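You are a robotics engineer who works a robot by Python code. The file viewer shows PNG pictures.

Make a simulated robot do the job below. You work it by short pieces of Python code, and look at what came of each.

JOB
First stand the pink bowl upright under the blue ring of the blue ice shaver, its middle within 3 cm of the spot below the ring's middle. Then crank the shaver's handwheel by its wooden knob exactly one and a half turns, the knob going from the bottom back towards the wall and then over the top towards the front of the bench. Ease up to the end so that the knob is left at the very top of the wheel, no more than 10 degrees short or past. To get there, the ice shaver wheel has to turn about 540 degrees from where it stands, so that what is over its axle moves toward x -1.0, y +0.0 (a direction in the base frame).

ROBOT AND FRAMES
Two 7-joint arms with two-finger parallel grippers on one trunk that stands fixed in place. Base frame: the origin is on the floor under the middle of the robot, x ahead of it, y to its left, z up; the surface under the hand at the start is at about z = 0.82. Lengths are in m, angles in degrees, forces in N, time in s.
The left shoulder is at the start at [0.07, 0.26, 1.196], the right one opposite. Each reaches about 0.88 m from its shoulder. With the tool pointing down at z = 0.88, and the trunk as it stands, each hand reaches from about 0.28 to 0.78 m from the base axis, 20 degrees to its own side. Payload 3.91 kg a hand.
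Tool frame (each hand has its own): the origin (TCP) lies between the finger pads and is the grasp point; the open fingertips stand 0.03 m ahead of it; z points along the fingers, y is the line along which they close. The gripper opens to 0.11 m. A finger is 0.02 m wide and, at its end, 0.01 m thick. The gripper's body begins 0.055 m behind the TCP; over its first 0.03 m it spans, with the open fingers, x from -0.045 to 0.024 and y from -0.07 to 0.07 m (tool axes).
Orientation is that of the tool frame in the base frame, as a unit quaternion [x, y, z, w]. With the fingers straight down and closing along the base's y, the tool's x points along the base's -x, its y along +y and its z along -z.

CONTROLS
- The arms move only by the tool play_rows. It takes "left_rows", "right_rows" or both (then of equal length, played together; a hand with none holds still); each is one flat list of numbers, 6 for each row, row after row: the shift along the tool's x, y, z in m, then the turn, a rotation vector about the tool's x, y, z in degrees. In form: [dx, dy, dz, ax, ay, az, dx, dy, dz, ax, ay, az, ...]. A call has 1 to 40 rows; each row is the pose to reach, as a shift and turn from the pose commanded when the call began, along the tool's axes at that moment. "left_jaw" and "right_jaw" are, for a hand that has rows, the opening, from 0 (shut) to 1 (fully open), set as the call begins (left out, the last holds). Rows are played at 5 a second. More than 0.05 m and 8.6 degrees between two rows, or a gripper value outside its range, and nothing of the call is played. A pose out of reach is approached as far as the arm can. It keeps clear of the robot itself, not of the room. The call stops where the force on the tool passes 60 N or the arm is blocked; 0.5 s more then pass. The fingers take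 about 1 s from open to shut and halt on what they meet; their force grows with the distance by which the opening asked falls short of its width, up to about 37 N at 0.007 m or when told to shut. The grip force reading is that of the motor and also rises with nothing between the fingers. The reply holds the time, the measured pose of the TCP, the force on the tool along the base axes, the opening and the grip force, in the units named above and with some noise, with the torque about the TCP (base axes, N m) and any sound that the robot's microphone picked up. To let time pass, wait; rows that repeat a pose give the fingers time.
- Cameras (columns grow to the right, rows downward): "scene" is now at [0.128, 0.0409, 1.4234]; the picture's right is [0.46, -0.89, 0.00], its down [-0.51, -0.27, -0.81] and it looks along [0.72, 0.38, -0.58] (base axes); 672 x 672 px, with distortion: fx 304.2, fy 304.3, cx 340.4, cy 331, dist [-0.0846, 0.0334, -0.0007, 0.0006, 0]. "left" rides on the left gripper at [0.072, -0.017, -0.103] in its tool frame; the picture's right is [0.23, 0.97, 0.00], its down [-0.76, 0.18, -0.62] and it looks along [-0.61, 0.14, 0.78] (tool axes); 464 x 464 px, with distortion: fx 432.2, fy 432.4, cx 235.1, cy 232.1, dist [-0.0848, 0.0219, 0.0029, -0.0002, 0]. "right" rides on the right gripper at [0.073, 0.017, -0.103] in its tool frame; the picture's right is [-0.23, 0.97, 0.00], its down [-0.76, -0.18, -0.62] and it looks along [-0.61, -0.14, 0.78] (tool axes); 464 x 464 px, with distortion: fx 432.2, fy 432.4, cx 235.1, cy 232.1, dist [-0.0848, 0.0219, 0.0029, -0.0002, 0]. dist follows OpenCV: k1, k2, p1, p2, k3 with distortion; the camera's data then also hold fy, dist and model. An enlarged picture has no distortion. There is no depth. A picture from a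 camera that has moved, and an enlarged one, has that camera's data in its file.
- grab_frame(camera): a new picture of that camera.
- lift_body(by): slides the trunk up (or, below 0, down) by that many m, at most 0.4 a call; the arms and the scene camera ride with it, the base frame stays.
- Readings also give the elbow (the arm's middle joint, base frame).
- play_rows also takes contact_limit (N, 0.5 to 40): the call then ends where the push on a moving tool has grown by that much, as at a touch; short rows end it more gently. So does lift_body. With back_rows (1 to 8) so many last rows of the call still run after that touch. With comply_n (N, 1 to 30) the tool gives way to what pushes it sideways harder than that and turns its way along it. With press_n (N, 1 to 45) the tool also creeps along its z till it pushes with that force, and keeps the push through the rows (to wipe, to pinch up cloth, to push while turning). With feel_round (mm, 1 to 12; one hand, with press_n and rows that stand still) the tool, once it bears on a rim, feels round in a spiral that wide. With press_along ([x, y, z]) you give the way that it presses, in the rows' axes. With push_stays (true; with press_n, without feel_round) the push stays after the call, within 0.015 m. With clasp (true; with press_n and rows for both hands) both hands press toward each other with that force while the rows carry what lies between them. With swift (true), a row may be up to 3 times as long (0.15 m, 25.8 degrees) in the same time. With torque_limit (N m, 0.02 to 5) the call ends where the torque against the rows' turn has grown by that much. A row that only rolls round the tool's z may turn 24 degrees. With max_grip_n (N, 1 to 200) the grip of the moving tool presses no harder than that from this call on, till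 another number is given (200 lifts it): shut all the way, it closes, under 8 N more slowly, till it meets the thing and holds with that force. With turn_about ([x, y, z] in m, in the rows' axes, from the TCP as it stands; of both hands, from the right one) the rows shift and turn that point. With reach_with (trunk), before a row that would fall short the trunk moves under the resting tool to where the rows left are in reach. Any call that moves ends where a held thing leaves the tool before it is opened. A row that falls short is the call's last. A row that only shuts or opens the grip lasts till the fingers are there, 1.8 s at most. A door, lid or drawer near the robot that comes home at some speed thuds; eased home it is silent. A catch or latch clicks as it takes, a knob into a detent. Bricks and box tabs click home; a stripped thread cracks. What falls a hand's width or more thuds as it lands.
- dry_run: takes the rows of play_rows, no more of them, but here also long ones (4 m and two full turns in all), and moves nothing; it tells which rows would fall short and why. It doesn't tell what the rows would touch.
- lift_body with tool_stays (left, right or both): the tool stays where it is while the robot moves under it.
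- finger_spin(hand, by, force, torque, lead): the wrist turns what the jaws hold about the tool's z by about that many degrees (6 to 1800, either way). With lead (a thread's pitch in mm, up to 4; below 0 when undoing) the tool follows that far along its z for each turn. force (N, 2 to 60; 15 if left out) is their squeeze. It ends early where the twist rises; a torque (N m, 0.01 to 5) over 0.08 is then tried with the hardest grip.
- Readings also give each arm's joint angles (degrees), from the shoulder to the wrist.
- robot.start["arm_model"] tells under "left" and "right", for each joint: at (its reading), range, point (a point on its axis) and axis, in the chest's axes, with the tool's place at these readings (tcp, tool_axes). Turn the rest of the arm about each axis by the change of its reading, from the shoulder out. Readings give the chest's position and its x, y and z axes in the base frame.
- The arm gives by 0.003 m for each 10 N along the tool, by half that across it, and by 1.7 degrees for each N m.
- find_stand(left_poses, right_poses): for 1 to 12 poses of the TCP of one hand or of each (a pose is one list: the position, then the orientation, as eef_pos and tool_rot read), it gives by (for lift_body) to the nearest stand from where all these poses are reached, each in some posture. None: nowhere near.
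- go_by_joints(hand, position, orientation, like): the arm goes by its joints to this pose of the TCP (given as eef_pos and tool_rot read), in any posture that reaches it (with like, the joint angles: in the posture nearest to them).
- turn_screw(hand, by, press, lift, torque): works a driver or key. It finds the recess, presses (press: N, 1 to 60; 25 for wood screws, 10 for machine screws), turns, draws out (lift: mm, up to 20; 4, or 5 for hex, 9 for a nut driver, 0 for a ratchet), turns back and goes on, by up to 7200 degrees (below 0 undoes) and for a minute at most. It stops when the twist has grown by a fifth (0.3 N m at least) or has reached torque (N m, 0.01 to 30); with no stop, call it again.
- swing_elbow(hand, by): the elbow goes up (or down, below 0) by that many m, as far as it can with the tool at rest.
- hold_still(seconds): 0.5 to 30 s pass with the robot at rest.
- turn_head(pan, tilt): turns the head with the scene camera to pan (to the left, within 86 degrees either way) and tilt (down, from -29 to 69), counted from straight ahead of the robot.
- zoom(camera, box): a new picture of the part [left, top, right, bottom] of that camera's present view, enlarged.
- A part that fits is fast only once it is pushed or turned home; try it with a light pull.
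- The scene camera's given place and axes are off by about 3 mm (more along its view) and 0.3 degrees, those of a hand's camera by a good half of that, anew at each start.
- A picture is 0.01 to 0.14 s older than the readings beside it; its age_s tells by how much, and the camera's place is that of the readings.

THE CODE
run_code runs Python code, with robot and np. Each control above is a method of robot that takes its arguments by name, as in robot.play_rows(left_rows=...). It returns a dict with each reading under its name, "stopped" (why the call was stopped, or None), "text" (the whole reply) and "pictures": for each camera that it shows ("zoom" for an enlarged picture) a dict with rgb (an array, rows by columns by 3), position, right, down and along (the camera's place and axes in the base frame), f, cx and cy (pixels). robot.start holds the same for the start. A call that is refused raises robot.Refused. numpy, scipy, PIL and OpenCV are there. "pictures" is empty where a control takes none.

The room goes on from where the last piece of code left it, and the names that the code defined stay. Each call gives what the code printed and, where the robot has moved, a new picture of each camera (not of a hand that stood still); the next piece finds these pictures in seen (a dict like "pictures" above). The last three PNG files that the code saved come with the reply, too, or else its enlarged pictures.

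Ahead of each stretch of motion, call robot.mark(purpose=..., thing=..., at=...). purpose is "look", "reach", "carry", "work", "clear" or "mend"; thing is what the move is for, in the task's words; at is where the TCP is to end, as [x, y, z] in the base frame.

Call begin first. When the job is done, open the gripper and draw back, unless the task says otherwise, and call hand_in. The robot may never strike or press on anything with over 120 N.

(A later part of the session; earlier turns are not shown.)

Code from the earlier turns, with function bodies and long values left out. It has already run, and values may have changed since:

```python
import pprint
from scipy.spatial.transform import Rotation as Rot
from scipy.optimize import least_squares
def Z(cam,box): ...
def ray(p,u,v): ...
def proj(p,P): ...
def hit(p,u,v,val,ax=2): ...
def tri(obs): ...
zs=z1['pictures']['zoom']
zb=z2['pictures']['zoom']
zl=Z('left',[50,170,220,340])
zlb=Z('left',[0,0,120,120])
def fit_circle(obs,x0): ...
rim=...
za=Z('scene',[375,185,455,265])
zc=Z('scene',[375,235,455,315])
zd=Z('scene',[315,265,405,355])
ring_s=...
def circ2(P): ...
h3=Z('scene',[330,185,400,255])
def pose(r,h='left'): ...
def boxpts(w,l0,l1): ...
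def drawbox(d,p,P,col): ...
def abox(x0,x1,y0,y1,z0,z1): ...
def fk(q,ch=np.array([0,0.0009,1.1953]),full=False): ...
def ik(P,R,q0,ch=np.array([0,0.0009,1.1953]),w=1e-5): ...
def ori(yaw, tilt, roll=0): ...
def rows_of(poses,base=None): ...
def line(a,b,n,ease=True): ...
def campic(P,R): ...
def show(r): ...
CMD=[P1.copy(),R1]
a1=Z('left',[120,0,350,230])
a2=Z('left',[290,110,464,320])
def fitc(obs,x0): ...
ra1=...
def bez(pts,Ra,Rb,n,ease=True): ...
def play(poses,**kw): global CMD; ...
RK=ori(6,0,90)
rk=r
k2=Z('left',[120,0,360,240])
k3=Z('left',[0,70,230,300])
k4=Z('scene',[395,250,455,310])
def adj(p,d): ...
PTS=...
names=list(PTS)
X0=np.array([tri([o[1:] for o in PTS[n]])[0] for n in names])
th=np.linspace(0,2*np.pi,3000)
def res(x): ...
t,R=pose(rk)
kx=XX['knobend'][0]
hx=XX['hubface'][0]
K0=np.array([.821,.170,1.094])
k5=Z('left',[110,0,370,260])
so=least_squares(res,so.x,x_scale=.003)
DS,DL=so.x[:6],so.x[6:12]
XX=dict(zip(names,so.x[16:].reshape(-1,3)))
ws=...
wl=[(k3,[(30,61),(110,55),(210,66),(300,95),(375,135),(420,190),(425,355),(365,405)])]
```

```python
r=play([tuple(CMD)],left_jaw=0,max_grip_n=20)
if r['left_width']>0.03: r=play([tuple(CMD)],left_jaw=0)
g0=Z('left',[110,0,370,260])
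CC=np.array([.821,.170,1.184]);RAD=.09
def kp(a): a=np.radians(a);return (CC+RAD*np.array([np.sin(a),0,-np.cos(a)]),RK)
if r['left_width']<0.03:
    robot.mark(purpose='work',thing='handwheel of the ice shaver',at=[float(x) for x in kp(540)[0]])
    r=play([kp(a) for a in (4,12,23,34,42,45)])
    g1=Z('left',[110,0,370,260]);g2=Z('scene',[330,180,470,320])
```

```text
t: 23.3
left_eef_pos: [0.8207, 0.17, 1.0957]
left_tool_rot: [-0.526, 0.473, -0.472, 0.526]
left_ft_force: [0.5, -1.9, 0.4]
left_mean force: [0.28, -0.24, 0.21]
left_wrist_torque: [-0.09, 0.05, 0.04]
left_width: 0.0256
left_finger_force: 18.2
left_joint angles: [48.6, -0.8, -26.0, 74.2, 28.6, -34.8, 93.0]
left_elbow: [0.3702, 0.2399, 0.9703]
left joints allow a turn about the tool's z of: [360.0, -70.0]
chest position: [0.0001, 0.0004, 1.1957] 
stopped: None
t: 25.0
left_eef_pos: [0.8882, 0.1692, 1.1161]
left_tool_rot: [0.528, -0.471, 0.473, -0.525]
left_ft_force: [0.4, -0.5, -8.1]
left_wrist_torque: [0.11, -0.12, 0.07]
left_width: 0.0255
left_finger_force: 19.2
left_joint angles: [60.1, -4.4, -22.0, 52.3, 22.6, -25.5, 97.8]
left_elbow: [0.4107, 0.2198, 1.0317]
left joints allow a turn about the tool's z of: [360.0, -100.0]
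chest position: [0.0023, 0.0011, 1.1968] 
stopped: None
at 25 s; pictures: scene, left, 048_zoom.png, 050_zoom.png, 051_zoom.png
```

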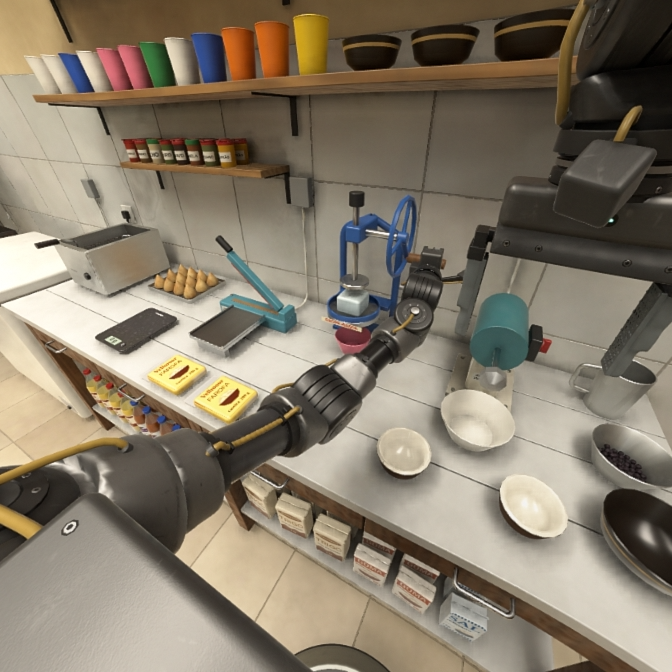

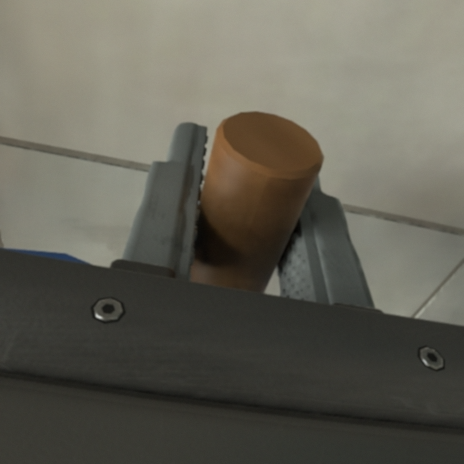

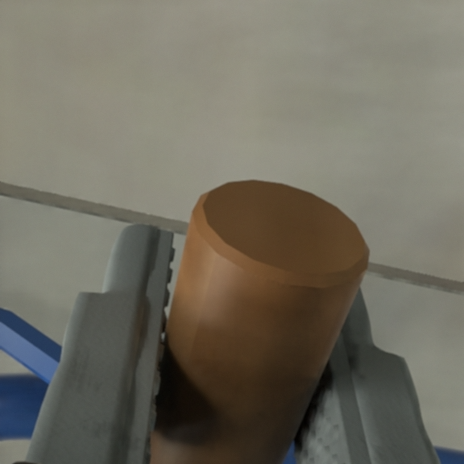

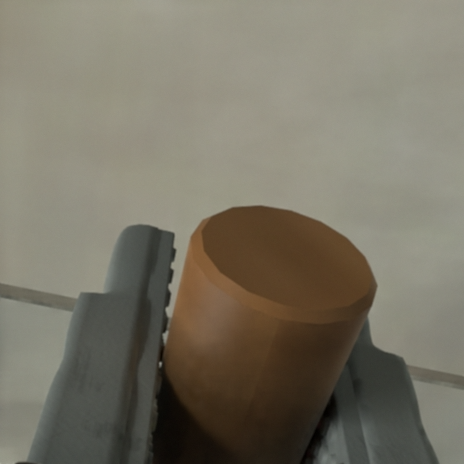

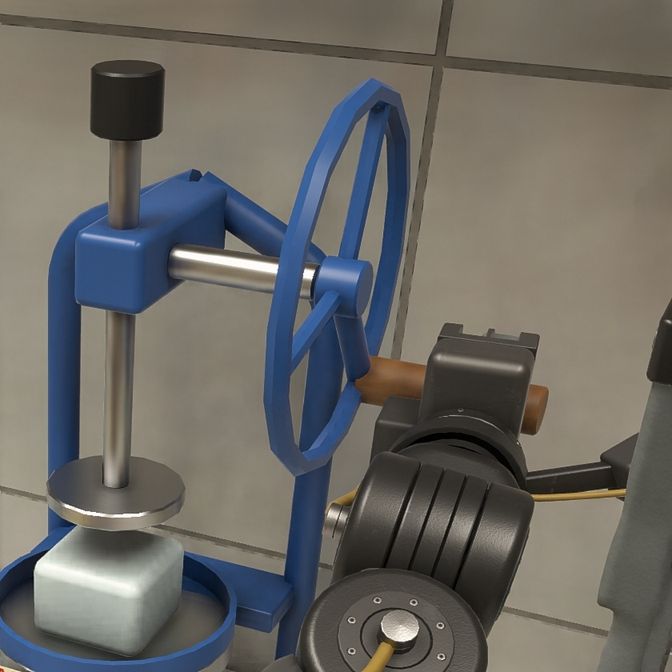

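```python
def knob_from(p,a,b,D):
    X=hit(adj(p,D),a,b,.1406,1);return X,np.degrees(np.arctan2(X[0]-.818,1.1835-X[2]))
print(knob_from(g0,284,228,DL),knob_from(g1,287,259,DL),r['left_eef_pos'])
dA=[45,65,75,90,110,150,255,330,425,435,450,470,510,540]
dD=[.012,.0165,.016,.014,.016,.023,0,-.0047,.0165,.016,.014,.015,.019,.0125]
def kp(a):
    d=np.interp(a,dA,dD);a=np.radians(a)
    return (np.array([.818+d+.09*np.sin(a),.170,1.1835-.09*np.cos(a)]),RK)
print(robot.dry_run(left_rows=rows_of([kp(a) for a in np.linspace(50,540,40)]))['text'])
```

```text
(array([0.8177, 0.1406, 1.0947]), np.float64(-0.22020071679670303)) (array([0.8784, 0.1406, 1.1154]), np.float64(41.580811617178114)) [0.8882, 0.1692, 1.1161]
every row is in reach
at 25 s; pictures: scene
```

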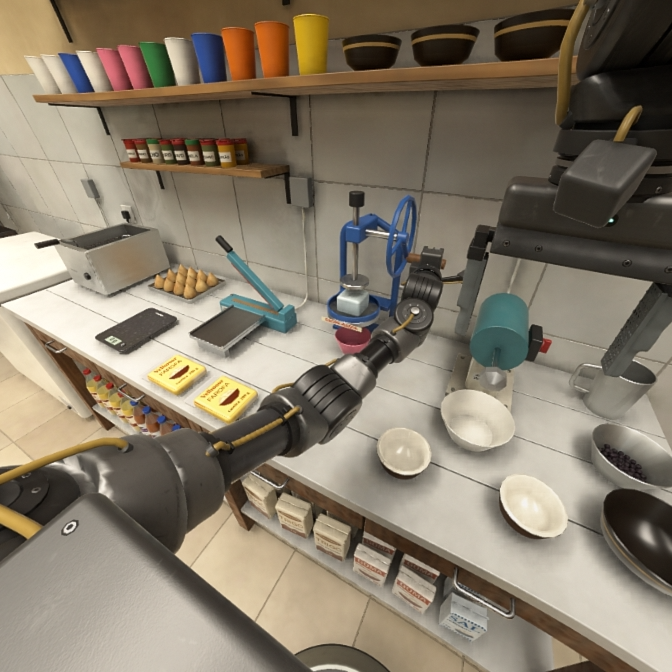

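```python
r=play([kp(a) for a in [50,58]+list(range(69,238,12))+[244]],max_grip_n=11,left_jaw=0)
g3=Z('left',[110,0,370,260]);g4=Z('scene',[330,180,470,320])
```

```text
t: 29.1
left_eef_pos: [0.7405, 0.1708, 1.2228]
left_tool_rot: [0.525, -0.474, 0.474, -0.524]
left_ft_force: [5.2, -3.2, 1.5]
left_wrist_torque: [-0.14, -0.07, -0.01]
left_width: 0.0258
left_finger_force: 12.4
left_joint angles: [56.4, 5.1, -36.2, 97.3, 47.1, -61.9, 81.0]
left_elbow: [0.3968, 0.2766, 1.0083]
left joints allow a turn about the tool's z of: [360.0, -80.0]
chest position: [0.0012, -0.0015, 1.1953] 
stopped: None
at 29 s; pictures: scene, left, 056_zoom.png, 057_zoom.png
```

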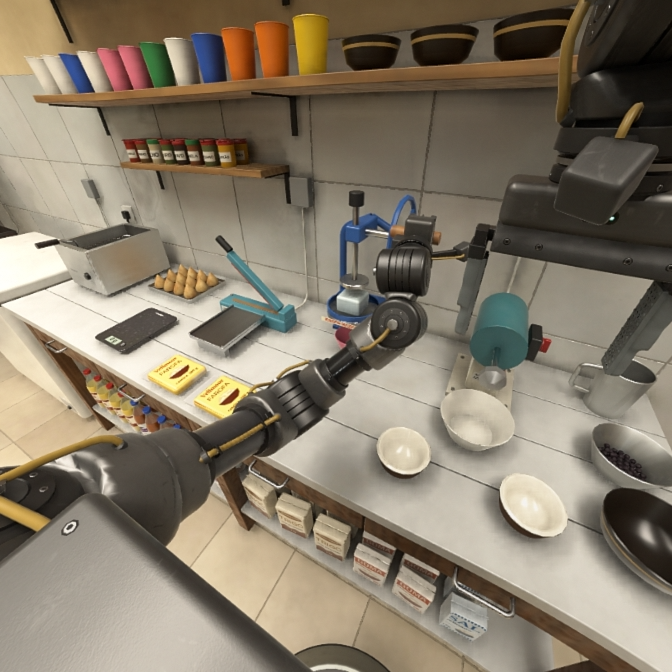

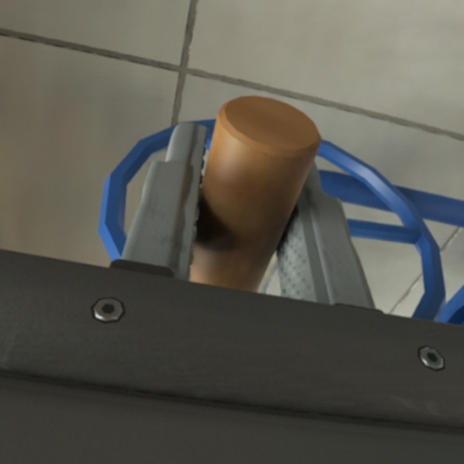

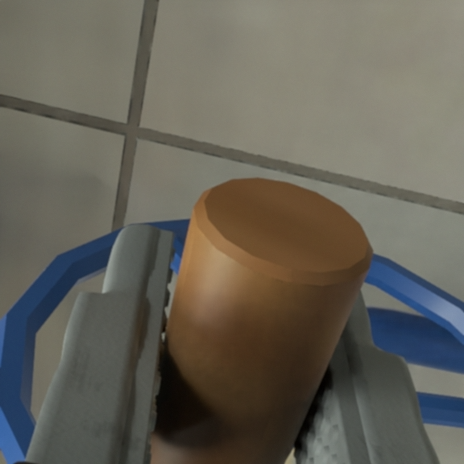

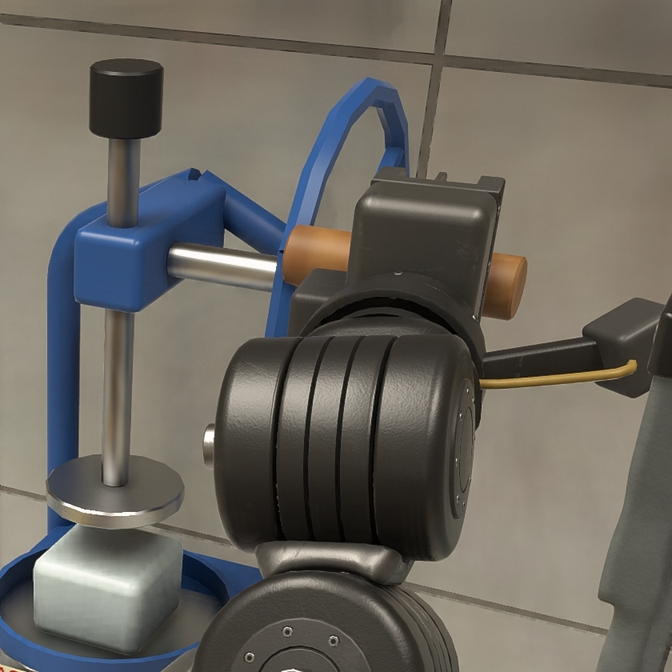

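```python
print(knob_from(g3,286,226,DL))
r=play([kp(a) for a in [251]+list(range(262,503,12))+[513,522,529,534,537,539,540]])
g5=Z('left',[110,0,370,260]);g6=Z('scene',[350,160,470,280])
```

```text
(array([0.7368, 0.1406, 1.2216]), np.float64(-115.1321471831713))
t: 35.3
left_eef_pos: [0.8331, 0.1686, 1.275]
left_tool_rot: [-0.524, 0.472, -0.475, 0.526]
left_ft_force: [3.3, -3.6, 0.8]
left_wrist_torque: [0.1, -0.06, 0.02]
left_width: 0.0258
left_finger_force: 12.1
left_joint angles: [68.7, 2.5, -30.9, 72.3, 23.5, -52.9, 101.2]
left_elbow: [0.4329, 0.2593, 1.0822]
left joints allow a turn about the tool's z of: [360.0, -100.0]
chest position: [0.0011, -0.0015, 1.1954] 
stopped: None
at 35 s; pictures: scene, left, 060_zoom.png, 061_zoom.png
```

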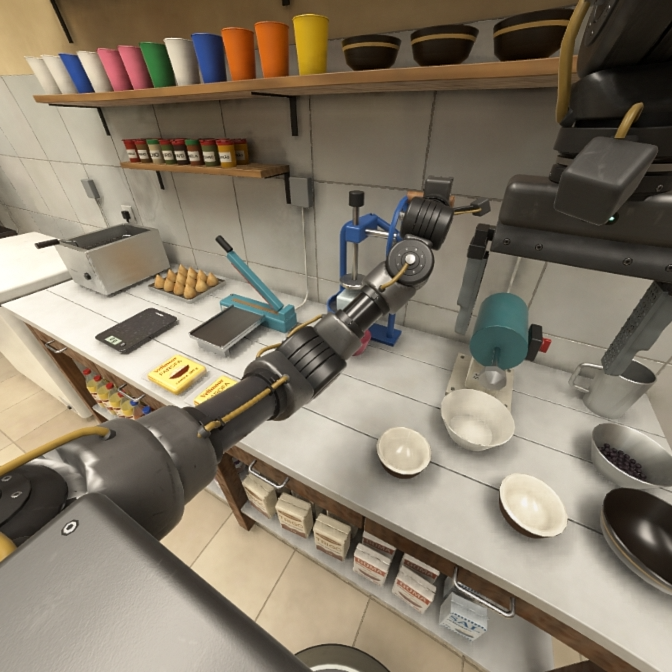

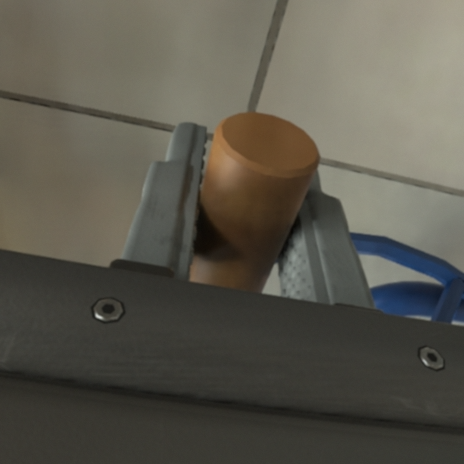

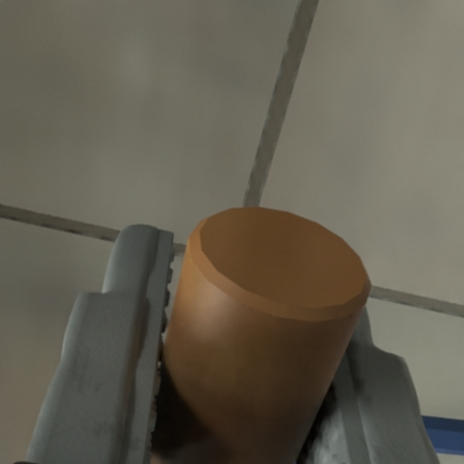

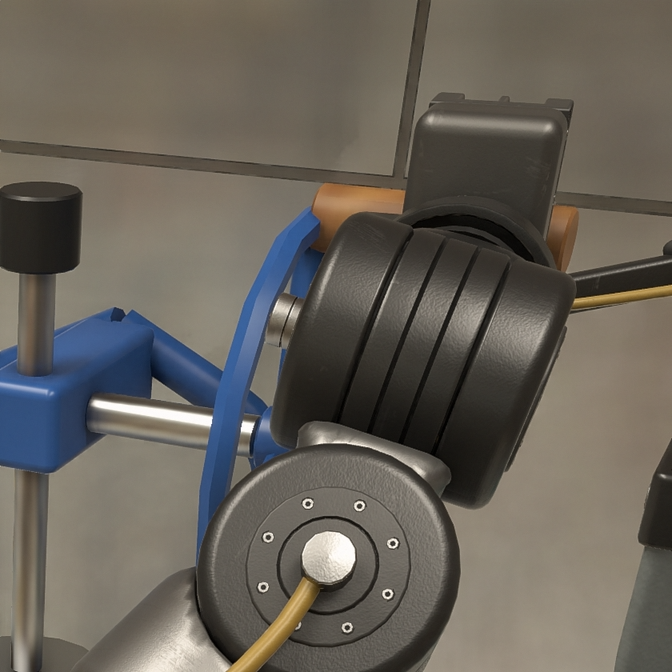

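```python
print(knob_from(g5,282,258,DL))
```

```text
(array([0.8269, 0.1406, 1.2736]), np.float64(174.35290589874472))
at 35 s; pictures: none, as the robot has not moved
```

```python
p=CMD[0].copy()
r=play([(p+[-.003,0,0],RK),(p+[-.006,0,0],RK),(p+[-.0075,0,0],RK)])
g7=Z('left',[110,0,370,260])
```

```text
t: 36.2
left_eef_pos: [0.8242, 0.1687, 1.274]
left_tool_rot: [-0.525, 0.472, -0.475, 0.526]
left_ft_force: [4.0, -4.0, 0.4]
left_wrist_torque: [-0.14, -0.07, -0.08]
left_width: 0.0258
left_finger_force: 12.8
left_joint angles: [68.1, 3.6, -32.3, 75.1, 24.4, -55.0, 101.6]
left_elbow: [0.4316, 0.2685, 1.0783]
left joints allow a turn about the tool's z of: [360.0, -100.0]
chest position: [0.0015, -0.0015, 1.1957] 
stopped: None
at 36 s; pictures: scene, left, 064_zoom.png
```

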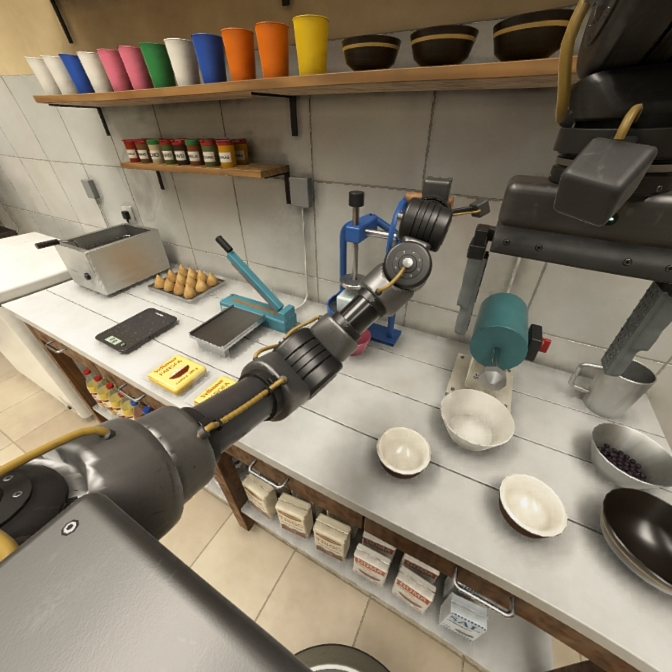

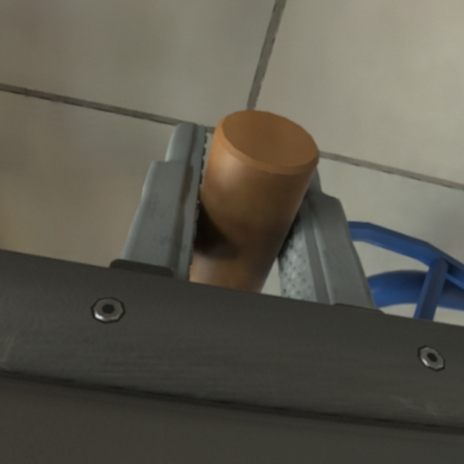

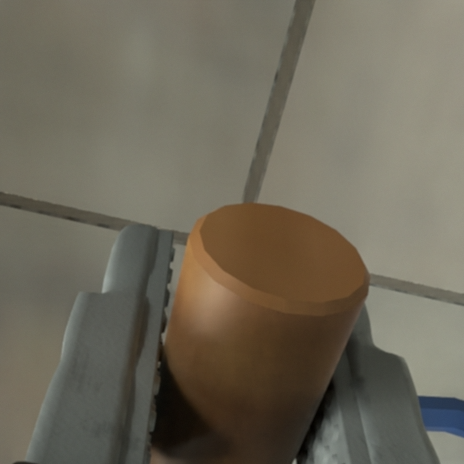

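```python
print(knob_from(g7,282,253,DL))
E=np.array([.63,.29,1.27])
robot.mark(purpose='clear',thing='wooden knob of the handwheel',at=[float(x) for x in E])
path=bez([CMD[0],[.64,.155,1.2735],E],RK,ori(0,0,90),11)
d=robot.dry_run(left_rows=rows_of(path))['text'];print(d)
r=play([tuple(CMD)],left_jaw=1)
if r['left_width']>.06 and 'every row' in d:
    r=play(path)
f1=Z('scene',[350,170,470,290]);f2=Z('scene',[310,275,410,375])
```

```text
(array([0.8197, 0.1406, 1.2741]), np.float64(178.9241051882255))
every row is in reach
t: 38.1
left_eef_pos: [0.8231, 0.1693, 1.2746]
left_tool_rot: [-0.523, 0.471, -0.476, 0.527]
left_ft_force: [0.1, 0.0, -0.1]
left_mean force: [-0.15, -0.52, -1.34]
left_wrist_torque: [-0.03, 0.0, -0.01]
left_width: 0.1096
left_finger_force: 0.0
left_joint angles: [68.1, 3.6, -32.4, 75.1, 24.8, -54.8, 101.5]
left_elbow: [0.4281, 0.2647, 1.0795]
left joints allow a turn about the tool's z of: [360.0, -100.0]
chest position: [0.0002, 0.0014, 1.195] 
stopped: None
t: 40.8
left_eef_pos: [0.6311, 0.2908, 1.2701]
left_tool_rot: [-0.499, 0.501, -0.5, 0.499]
left_ft_force: [-0.1, 0.2, 0.7]
left_wrist_torque: [0.02, 0.0, 0.01]
left_width: 0.1096
left_finger_force: 0.0
left_joint angles: [51.6, -4.8, -0.1, 124.2, 40.8, -84.5, 46.3]
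left_elbow: [0.386, 0.2268, 0.9872]
left joints allow a turn about the tool's z of: [210.0, -140.0]
chest position: [0.0003, -0.0004, 1.1972] 
stopped: None
at 41 s; pictures: scene, left, 069_zoom.png, 070_zoom.png
```

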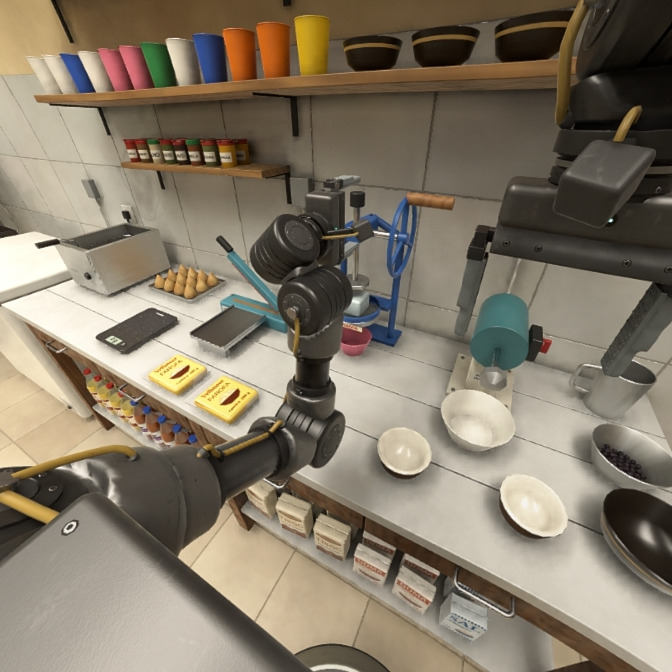

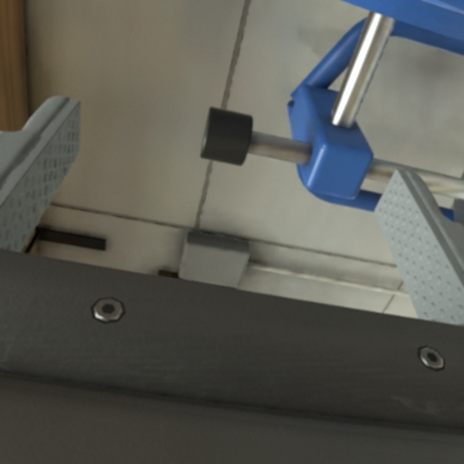

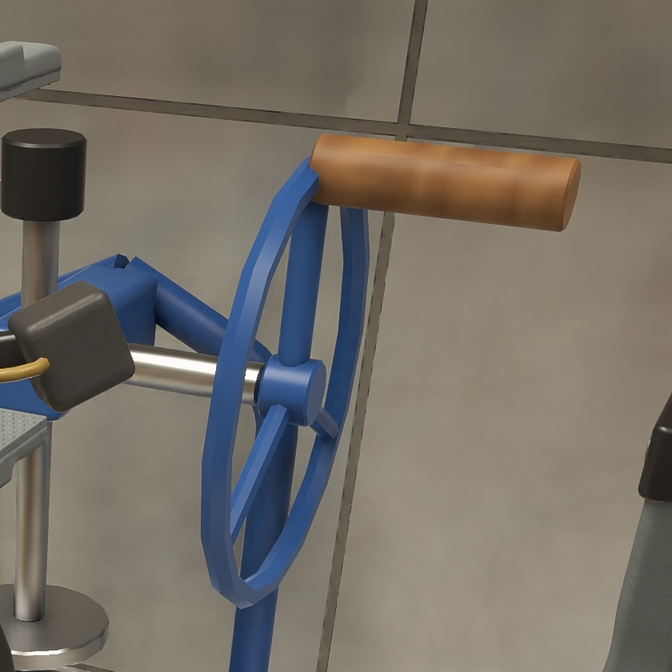

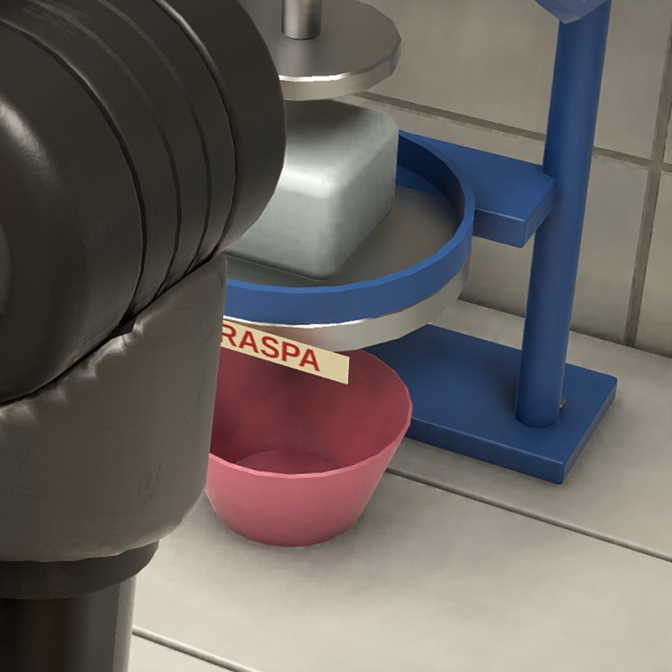

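```python
kn_=hit(adj(f1,DS),572,195,.1406,1);hb=hit(adj(f1,DS),316,392,.229,1);print(kn_,hb,np.degrees(np.arctan2(kn_[0]-hb[0],hb[2]-kn_[2])),knob_from(f1,572,195,DS))
print('bowl',circ2(np.array([hit(adj(f2,DS),a,b,.8765)[:2] for a,b in [(210,457),(245,473),(290,478),(335,474),(380,456),(407,430),(411,398),(396,372),(368,351)]])))
print('ring',circ2(np.array([hit(adj(zd,DS),a,b,.983)[:2] for a,b in ring_s])))
```

```text
[0.8216 0.1406 1.2726] [0.8213 0.229  1.1831] 179.84006613228135 (array([0.8216, 0.1406, 1.2726]), np.float64(177.7112247315104))
bowl [0.797  0.351  0.0546 0.0004]
ring [0.7948 0.3501 0.0752 0.0007]
at 41 s; pictures: none, as the robot has not moved
```

Request:
hand_in()

```text
Handed in.
```

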